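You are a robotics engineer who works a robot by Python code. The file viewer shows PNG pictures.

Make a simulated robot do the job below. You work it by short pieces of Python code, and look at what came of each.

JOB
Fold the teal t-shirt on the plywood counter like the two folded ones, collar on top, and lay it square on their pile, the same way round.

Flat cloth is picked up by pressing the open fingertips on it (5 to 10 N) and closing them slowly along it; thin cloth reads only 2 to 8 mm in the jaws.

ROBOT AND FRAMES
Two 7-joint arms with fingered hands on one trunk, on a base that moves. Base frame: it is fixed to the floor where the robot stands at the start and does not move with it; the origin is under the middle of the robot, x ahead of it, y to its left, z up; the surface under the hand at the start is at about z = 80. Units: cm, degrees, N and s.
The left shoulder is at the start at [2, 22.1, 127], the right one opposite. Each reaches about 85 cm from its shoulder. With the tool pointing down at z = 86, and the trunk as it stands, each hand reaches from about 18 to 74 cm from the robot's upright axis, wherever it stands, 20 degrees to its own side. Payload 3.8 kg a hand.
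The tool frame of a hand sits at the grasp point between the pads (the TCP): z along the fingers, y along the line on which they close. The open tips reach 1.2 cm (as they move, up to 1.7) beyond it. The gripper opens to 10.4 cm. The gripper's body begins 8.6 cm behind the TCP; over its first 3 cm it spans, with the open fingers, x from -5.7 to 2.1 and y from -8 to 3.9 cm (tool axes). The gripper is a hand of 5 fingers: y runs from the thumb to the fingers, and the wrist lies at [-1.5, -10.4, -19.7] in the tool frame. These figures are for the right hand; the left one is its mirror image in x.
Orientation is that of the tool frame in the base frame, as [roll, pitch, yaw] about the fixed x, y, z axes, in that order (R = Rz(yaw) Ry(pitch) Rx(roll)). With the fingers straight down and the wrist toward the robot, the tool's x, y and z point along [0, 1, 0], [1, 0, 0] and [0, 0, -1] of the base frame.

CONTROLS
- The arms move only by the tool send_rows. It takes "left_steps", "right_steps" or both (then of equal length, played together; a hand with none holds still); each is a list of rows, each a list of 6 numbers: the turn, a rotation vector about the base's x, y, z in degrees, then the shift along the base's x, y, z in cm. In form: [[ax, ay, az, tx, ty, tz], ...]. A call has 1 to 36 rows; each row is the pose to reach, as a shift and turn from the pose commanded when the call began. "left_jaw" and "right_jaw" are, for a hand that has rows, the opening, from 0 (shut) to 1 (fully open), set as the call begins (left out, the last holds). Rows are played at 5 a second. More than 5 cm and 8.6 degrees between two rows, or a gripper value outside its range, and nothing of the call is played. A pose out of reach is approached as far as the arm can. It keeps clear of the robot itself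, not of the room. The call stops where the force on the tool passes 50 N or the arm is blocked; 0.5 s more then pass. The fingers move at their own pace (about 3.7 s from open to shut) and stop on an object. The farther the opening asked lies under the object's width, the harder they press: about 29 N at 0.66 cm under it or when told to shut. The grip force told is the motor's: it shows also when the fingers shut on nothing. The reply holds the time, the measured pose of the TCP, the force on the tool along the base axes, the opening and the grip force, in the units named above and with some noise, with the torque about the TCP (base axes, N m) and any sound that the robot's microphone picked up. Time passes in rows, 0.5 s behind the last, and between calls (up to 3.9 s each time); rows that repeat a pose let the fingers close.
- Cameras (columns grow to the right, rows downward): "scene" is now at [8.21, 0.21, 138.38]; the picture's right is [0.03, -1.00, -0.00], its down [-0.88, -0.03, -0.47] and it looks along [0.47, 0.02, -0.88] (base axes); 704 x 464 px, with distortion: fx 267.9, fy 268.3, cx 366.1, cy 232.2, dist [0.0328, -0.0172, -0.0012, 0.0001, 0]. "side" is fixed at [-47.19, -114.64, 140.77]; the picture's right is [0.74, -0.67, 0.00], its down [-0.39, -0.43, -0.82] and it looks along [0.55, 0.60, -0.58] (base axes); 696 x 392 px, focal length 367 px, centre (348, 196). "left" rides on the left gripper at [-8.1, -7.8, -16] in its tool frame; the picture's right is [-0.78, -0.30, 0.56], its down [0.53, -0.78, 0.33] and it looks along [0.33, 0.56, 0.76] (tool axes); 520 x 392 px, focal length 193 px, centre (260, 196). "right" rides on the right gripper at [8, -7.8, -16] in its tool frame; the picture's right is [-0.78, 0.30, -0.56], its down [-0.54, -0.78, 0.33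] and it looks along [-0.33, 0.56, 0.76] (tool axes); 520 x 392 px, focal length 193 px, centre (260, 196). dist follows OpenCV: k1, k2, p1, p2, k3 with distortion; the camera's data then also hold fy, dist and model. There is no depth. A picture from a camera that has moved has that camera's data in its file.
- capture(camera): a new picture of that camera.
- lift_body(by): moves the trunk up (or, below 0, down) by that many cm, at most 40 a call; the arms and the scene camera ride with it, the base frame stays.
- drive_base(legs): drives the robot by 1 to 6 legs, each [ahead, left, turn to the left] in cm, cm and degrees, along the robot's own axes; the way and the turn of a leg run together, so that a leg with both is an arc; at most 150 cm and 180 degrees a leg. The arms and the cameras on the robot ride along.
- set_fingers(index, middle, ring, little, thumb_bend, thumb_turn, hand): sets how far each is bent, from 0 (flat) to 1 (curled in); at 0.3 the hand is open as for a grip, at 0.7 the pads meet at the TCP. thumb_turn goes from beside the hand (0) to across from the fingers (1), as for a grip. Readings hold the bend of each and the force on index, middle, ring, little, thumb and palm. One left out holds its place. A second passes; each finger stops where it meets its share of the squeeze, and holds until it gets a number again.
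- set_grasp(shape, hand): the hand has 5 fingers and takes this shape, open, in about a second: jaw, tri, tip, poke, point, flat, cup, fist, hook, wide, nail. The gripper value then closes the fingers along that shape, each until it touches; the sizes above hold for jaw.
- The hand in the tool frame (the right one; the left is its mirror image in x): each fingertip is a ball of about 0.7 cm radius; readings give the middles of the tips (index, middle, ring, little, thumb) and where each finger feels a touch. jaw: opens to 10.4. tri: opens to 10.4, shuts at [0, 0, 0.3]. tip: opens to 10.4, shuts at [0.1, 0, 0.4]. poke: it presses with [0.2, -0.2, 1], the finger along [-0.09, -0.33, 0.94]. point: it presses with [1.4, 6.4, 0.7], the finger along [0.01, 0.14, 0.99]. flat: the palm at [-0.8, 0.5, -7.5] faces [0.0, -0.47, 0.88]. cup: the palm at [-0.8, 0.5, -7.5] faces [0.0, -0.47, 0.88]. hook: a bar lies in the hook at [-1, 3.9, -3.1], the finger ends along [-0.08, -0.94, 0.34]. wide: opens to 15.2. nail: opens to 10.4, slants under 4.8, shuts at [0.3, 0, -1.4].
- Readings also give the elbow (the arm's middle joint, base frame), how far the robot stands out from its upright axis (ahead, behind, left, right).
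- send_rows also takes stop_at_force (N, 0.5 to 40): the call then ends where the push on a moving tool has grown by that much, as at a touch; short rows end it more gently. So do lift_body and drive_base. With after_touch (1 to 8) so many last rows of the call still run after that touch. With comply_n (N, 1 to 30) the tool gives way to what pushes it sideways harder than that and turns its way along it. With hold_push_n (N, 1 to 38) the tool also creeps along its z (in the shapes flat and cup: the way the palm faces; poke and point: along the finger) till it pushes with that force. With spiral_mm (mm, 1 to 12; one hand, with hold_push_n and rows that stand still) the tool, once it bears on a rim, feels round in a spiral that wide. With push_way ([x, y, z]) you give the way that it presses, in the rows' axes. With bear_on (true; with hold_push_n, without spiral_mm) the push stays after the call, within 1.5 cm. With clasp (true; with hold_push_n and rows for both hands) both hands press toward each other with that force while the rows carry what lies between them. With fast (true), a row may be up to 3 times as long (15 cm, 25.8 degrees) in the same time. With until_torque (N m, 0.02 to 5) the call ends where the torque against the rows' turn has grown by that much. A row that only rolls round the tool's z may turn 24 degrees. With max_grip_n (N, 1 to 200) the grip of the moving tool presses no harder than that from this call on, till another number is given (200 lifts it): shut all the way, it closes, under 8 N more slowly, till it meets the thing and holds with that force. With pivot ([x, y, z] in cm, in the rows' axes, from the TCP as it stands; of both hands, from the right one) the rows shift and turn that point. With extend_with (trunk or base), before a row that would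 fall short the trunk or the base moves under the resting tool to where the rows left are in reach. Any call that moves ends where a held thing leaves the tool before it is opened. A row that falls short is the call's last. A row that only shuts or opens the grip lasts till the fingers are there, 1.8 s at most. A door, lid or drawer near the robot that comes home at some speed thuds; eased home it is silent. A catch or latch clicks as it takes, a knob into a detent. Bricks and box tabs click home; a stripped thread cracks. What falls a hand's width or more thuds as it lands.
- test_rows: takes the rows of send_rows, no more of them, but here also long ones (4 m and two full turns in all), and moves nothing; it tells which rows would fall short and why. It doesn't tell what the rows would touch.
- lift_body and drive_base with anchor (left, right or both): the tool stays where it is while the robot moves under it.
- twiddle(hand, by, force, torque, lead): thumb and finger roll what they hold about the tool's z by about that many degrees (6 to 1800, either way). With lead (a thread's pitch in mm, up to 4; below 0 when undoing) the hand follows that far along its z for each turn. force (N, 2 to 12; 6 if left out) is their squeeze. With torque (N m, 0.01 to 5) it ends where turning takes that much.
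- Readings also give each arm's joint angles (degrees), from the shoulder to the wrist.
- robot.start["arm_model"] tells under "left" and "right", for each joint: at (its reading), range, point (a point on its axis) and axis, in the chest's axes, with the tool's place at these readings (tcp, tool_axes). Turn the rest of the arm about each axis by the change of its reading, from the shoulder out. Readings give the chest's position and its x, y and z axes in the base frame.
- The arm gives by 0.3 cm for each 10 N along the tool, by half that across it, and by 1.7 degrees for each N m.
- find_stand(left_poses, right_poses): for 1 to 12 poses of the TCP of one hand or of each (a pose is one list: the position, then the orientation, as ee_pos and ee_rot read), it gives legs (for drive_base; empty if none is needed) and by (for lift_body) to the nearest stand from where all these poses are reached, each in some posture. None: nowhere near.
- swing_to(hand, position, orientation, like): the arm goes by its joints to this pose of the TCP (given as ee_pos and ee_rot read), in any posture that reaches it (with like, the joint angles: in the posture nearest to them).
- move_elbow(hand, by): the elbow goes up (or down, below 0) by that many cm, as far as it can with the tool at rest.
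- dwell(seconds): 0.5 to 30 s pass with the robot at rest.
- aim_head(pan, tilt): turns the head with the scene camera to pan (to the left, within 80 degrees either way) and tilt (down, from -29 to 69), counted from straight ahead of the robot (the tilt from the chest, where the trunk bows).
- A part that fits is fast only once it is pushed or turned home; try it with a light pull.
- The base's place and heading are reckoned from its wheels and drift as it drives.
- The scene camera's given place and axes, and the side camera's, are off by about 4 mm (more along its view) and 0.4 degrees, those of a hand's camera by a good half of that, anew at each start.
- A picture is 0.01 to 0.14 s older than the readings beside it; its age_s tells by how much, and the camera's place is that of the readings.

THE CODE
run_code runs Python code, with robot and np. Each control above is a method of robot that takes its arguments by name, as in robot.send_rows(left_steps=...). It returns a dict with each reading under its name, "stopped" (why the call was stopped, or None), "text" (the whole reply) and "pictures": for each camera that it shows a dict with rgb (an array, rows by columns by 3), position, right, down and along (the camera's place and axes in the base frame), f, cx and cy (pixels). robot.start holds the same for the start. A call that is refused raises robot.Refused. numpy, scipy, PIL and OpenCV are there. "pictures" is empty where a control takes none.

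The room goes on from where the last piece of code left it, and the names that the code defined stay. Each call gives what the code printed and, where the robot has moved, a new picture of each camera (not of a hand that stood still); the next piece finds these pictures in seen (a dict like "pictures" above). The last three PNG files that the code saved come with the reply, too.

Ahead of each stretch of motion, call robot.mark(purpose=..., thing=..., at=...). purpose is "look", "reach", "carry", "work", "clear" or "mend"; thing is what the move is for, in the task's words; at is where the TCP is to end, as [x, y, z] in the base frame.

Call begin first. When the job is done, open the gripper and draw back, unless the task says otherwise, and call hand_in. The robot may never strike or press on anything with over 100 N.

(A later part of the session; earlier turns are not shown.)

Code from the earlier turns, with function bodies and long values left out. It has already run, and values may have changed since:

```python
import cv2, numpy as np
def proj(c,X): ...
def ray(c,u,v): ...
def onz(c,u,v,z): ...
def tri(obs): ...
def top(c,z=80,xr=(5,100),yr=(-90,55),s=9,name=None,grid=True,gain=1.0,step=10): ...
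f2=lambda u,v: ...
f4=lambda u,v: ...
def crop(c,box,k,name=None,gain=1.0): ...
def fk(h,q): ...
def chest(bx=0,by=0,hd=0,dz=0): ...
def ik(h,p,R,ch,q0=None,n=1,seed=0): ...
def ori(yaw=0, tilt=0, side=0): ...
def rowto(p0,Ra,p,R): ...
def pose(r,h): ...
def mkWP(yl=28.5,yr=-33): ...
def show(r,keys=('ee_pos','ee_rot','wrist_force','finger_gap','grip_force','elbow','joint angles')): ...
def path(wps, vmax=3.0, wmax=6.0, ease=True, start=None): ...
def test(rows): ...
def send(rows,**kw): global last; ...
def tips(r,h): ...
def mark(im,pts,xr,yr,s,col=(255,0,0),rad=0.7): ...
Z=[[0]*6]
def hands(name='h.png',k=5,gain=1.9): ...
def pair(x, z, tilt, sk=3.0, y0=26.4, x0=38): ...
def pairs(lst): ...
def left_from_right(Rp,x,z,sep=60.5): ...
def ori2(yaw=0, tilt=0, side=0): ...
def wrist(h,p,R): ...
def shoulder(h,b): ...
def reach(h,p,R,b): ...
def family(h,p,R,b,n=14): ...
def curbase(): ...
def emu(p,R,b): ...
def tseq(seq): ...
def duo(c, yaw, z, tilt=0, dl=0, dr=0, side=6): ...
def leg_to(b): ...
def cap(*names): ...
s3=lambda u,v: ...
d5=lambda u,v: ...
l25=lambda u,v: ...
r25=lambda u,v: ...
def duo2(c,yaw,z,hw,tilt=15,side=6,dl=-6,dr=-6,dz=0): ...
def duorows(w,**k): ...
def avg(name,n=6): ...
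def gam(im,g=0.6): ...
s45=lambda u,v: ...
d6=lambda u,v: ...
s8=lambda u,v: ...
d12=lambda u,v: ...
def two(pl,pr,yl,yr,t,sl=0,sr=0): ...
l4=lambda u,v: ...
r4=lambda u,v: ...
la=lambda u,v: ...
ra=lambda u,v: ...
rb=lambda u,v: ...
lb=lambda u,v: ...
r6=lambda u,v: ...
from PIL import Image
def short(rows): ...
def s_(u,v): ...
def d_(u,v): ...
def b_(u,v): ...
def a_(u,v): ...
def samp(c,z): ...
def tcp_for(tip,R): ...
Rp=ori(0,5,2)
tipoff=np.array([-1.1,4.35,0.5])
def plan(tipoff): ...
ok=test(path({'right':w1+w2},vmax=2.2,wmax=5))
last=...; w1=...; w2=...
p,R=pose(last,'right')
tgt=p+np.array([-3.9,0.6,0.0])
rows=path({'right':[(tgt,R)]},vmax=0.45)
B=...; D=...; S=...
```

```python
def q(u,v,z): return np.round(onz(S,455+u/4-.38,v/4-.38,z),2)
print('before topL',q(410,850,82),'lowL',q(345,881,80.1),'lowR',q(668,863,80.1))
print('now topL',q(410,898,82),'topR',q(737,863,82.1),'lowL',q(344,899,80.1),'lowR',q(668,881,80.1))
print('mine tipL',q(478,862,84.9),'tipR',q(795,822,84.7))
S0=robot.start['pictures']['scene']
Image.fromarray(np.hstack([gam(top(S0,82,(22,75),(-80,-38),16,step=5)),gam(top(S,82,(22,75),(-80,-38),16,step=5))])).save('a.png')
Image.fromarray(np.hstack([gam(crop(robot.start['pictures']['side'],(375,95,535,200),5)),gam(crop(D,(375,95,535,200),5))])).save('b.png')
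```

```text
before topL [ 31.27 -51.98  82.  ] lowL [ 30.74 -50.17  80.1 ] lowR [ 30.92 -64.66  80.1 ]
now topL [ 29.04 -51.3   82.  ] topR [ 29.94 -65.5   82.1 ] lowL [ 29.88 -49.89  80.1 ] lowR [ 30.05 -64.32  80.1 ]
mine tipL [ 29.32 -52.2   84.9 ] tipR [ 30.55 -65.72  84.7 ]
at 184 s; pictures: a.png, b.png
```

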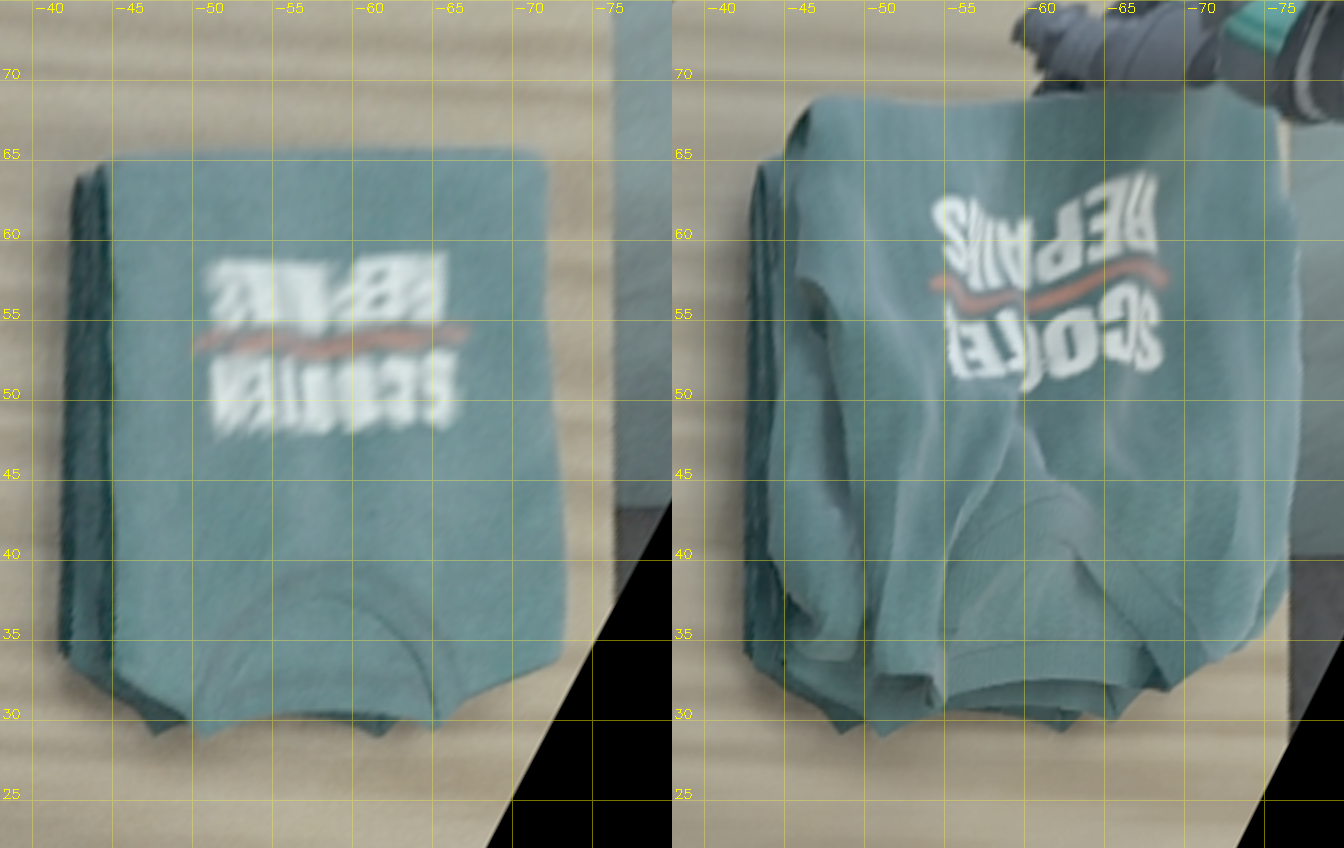

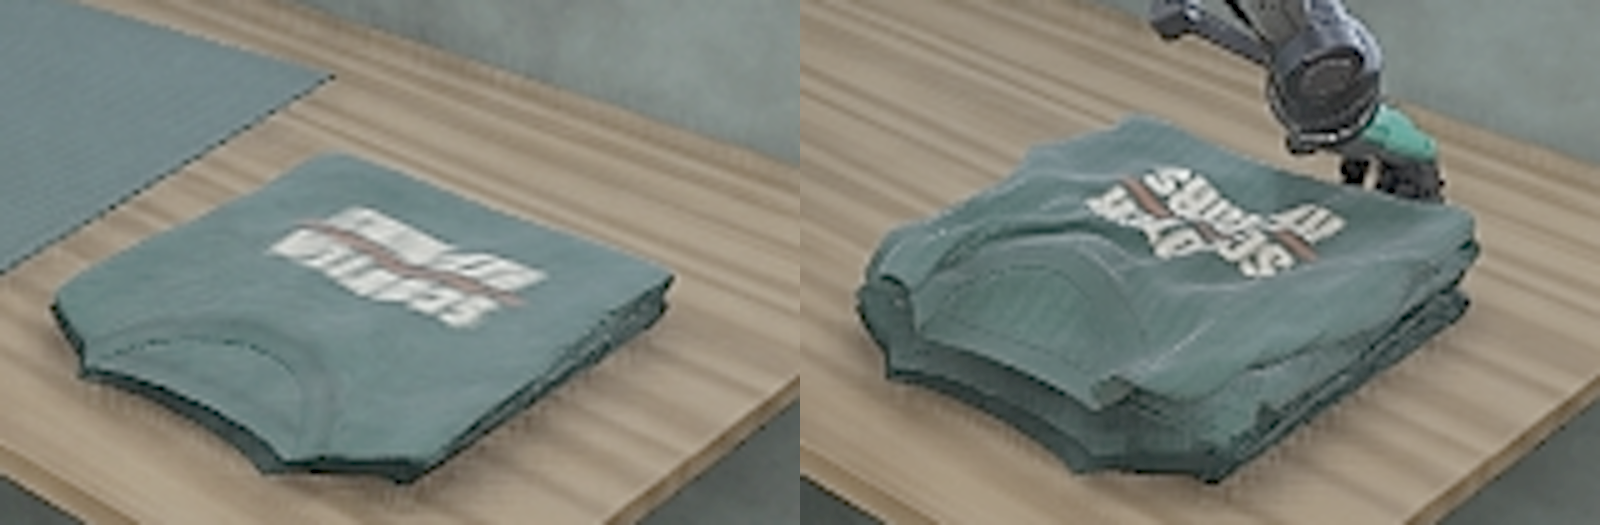

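```python
p,R=pose(last,'right');pl,Rl=pose(last,'left')
W={'right':[(p+[2.4,0,0.8],R),(p+[3.0,0,8],ori(0,7,1)),((58,-57,100),ori(2,15)),((44,-48,108),ori(4,22))],
   'left':[(pl+[0,0,0.2],Rl),(pl+[0,1,1],Rl),(pl+[-1.5,6,3.5],ori(-18,24)),((45,-8,107),ori(-12,22))]}
rows=path(W,vmax=2.8,wmax=5)
if test(rows):
    robot.mark(purpose='clear',thing='pile with the teal t-shirt: draw the hands back',at=[44,-48,108])
    send(rows,left_jaw=1.0)
    last=robot.set_grasp(shape='jaw',hand='right');show(last)
    B=avg('right');D=avg('side');S=avg('scene')
    Image.fromarray(gam(crop(S,(455,0,704,245),4))).save('a.png')
    Image.fromarray(gam(crop(D,(375,95,535,200),6))).save('b.png')
    Image.fromarray(np.hstack([gam(top(S,85.5,(22,75),(-80,-38),16,step=5)),gam(top(B,85.5,(22,75),(-80,-38),16,step=5))])).save('c.png')
```

```text
17 rows: left hand would fall short: row 16, 17 (row 16: joint 4 at its end (1 is at the shoulder); short by 1.0 cm and 1.0 degrees; the last pose is in reach with the trunk moved by -5.0 cm; with extend_with the robot looks for a place from which the rows are in reach)
at 184 s; pictures: scene, side
```

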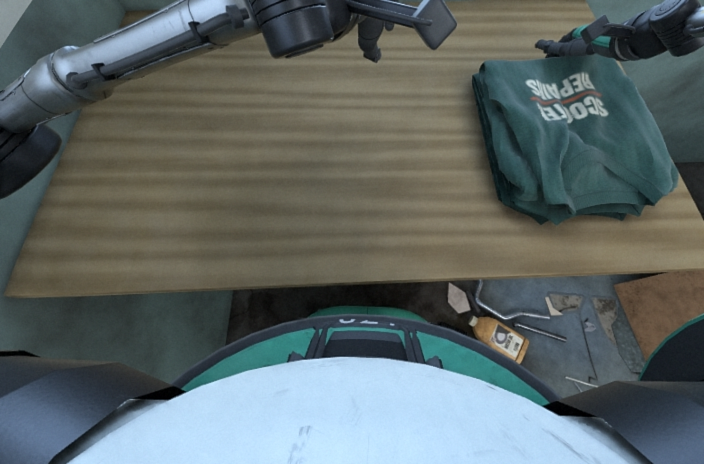

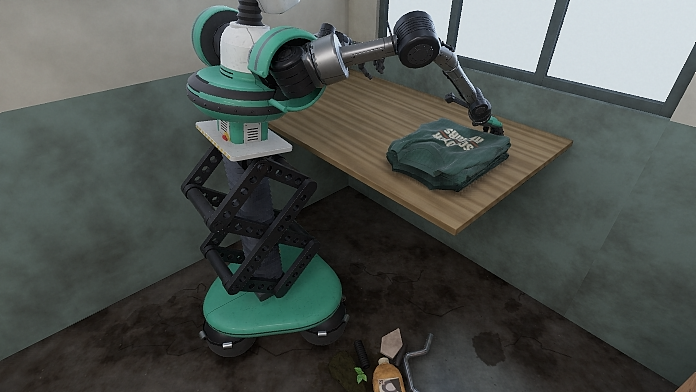

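```python
rows=path({'right':[(p+[2.4,0,0.8],R),(p+[3.0,0,8],ori(0,7,1)),((58,-59,100),ori(2,15)),((45,-56,109),ori(4,22))]},vmax=2.8,wmax=5)
rows['left_steps']=Z*len(rows['right_steps'])
if test(rows):
    robot.mark(purpose='clear',thing='pile with the teal t-shirt: draw the hands back',at=[45,-56,109])
    send(rows,left_jaw=1.0)
    last=robot.set_grasp(shape='jaw',hand='right');show(last)
    B=avg('right');D=avg('side');S=avg('scene')
    Image.fromarray(gam(crop(S,(455,0,704,245),4))).save('a.png')
    Image.fromarray(gam(crop(D,(375,95,535,200),6))).save('b.png')
    Image.fromarray(np.hstack([gam(top(S,85.5,(22,75),(-80,-38),16,step=5)),gam(top(B,85.5,(22,75),(-80,-38),16,step=5))])).save('c.png')
```

```text
16 rows: every row is in reach
t 188.1 stopped: None | base [-0.3, -17.13, -4.2] out [58.0, 33.0, 44.0, 47.0] chest [0.96, -17.62, 114.56]
  left {'ee_pos': [49.87, -22.24, 100.02], 'ee_rot': [155.1, 0.1, 67.6], 'wrist_force': [0.1, 0.1, -0.1], 'finger_gap': 9.76, 'grip_force': 0.0, 'elbow': [31.11, 17.71, 105.1], 'joint angles': [75.4, 36.9, -69.3, 127.4, 22.6, -78.6, 65.1]}
  right {'ee_pos': [44.97, -55.96, 109.02], 'ee_rot': [157.9, -0.1, 93.8], 'wrist_force': [0.3, 0.0, 0.2], 'finger_gap': 4.8, 'grip_force': 0.0, 'elbow': [-1.9, -57.31, 137.11], 'joint angles': [24.5, 145.2, -24.7, 128.5, -3.3, 3.3, 138.0]}
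   ["left joints allow a turn about the tool's z of: [230.0, -100.0]", "right joints allow a turn about the tool's z of: [0.0, -310.0]"]
t 189.0 stopped: None | base [-0.3, -17.13, -4.2] out [58.0, 33.0, 44.0, 47.0] chest [0.98, -17.61, 114.56]
  left {'ee_pos': [49.89, -22.24, 100.01], 'ee_rot': [155.1, 0.1, 67.6], 'wrist_force': [0.0, 0.1, -0.1], 'finger_gap': 9.76, 'grip_force': 0.1, 'elbow': [31.11, 17.71, 105.1], 'joint angles': [75.4, 36.9, -69.3, 127.4, 22.6, -78.6, 65.1]}
  right {'ee_pos': [45.02, -55.95, 109.01], 'ee_rot': [158.0, -0.1, 93.8], 'wrist_force': [0.2, -0.1, 0.3], 'finger_gap': 9.92, 'grip_force': 0.1, 'elbow': [-1.8, -57.2, 137.19], 'joint angles': [24.3, 145.3, -24.5, 128.4, -3.3, 3.4, 138.1]}
at 190 s; pictures: scene, right, left, side, a.png, b.png, c.png
```

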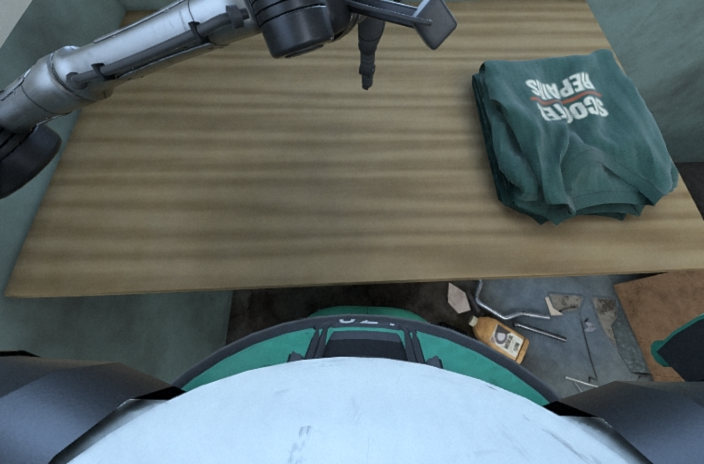

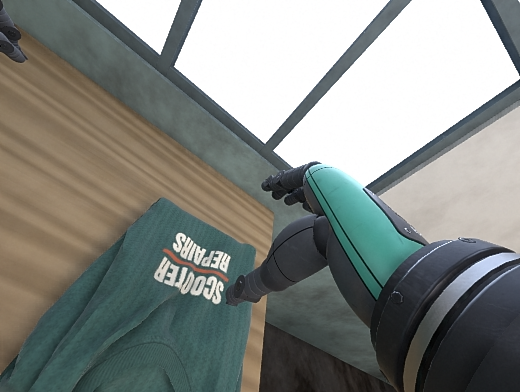

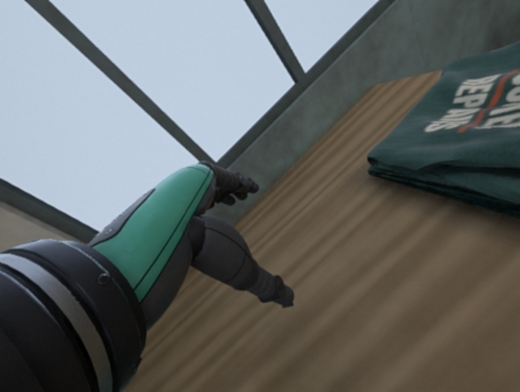

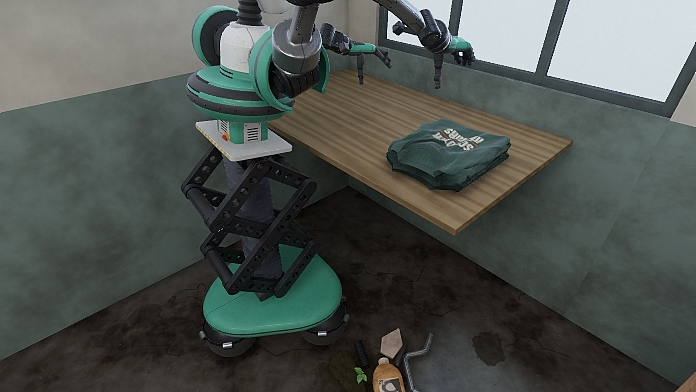

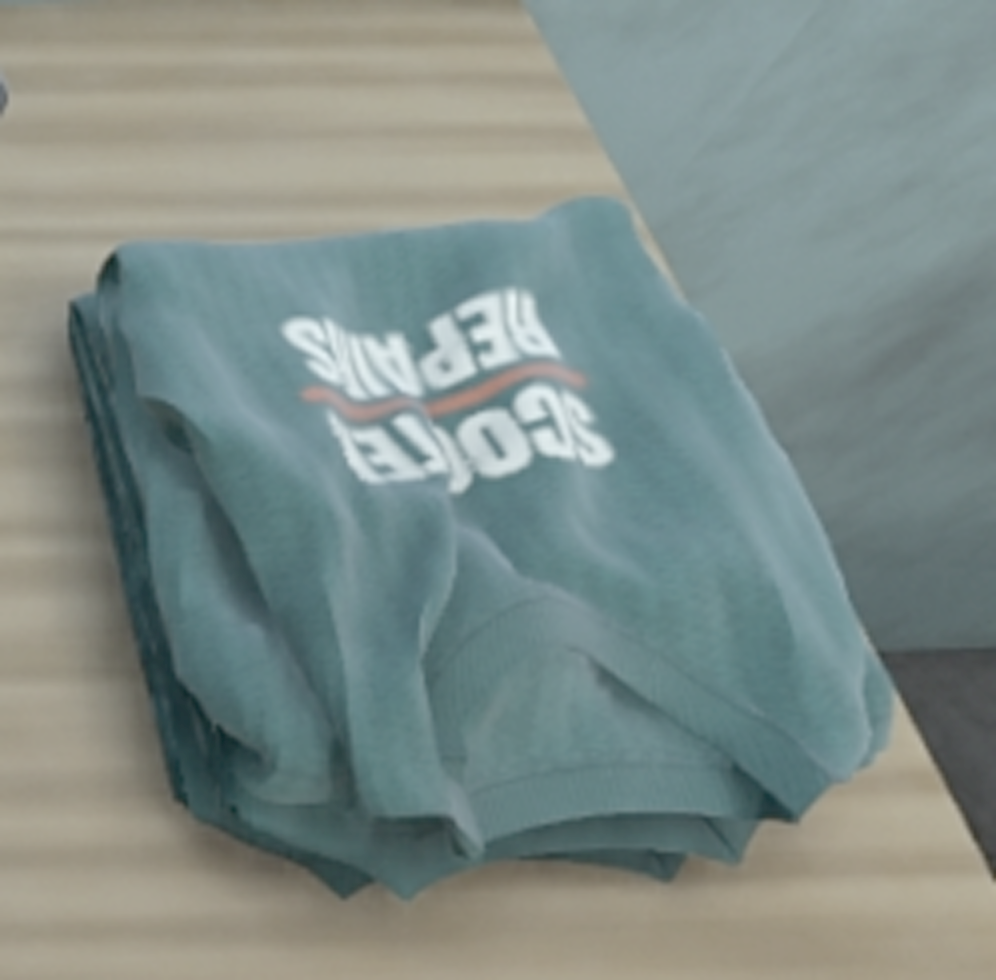

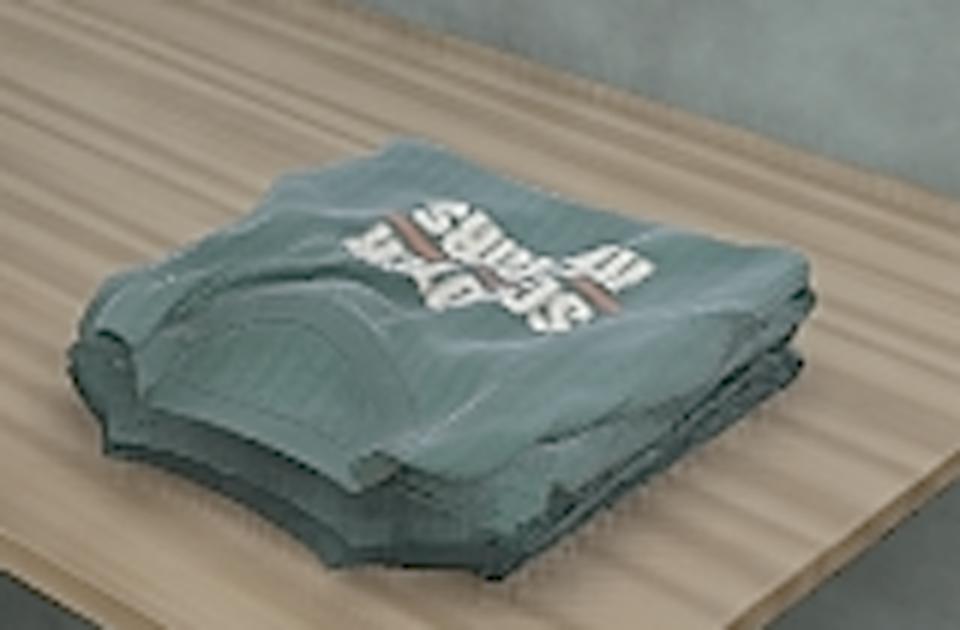

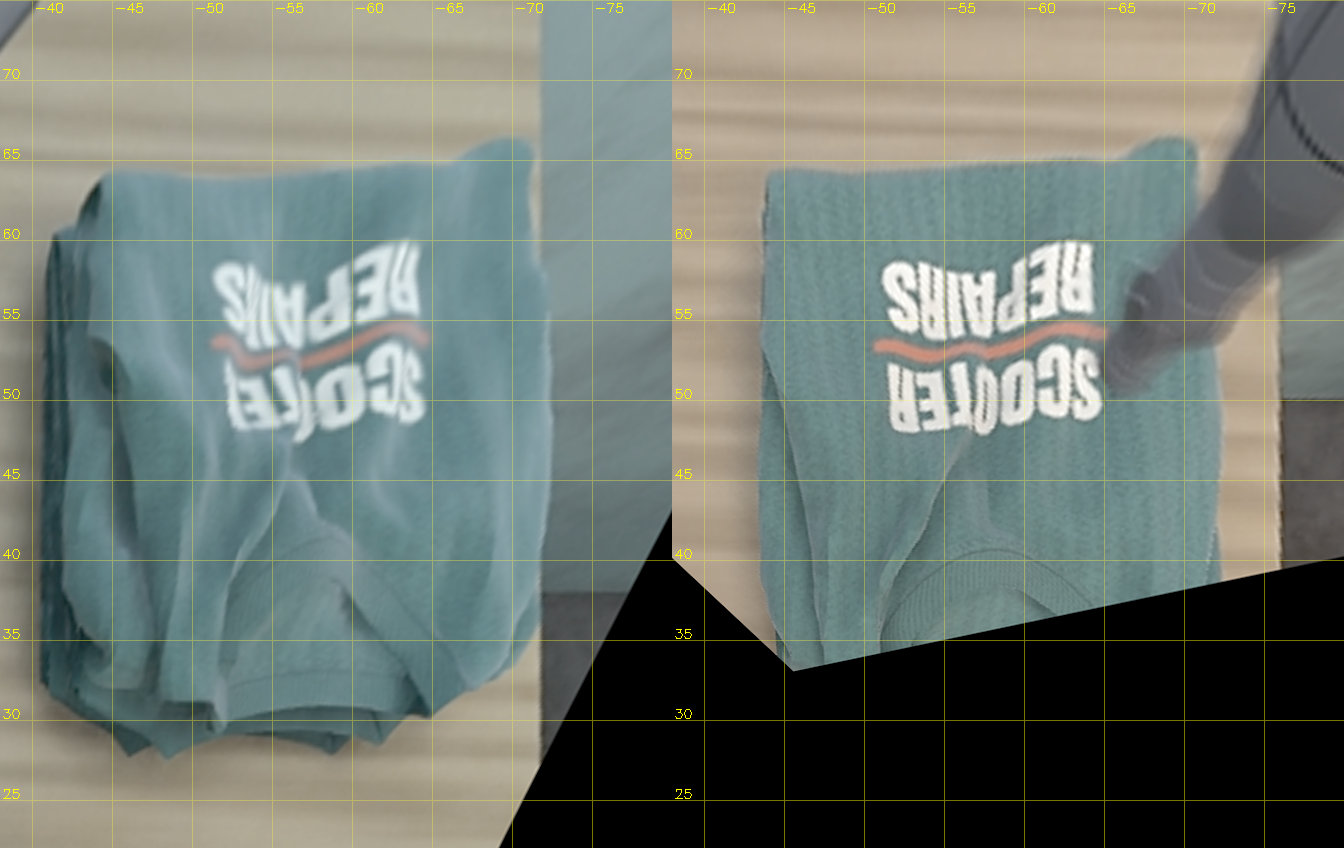

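Request:
hand_in()

```text
Handed in.
```

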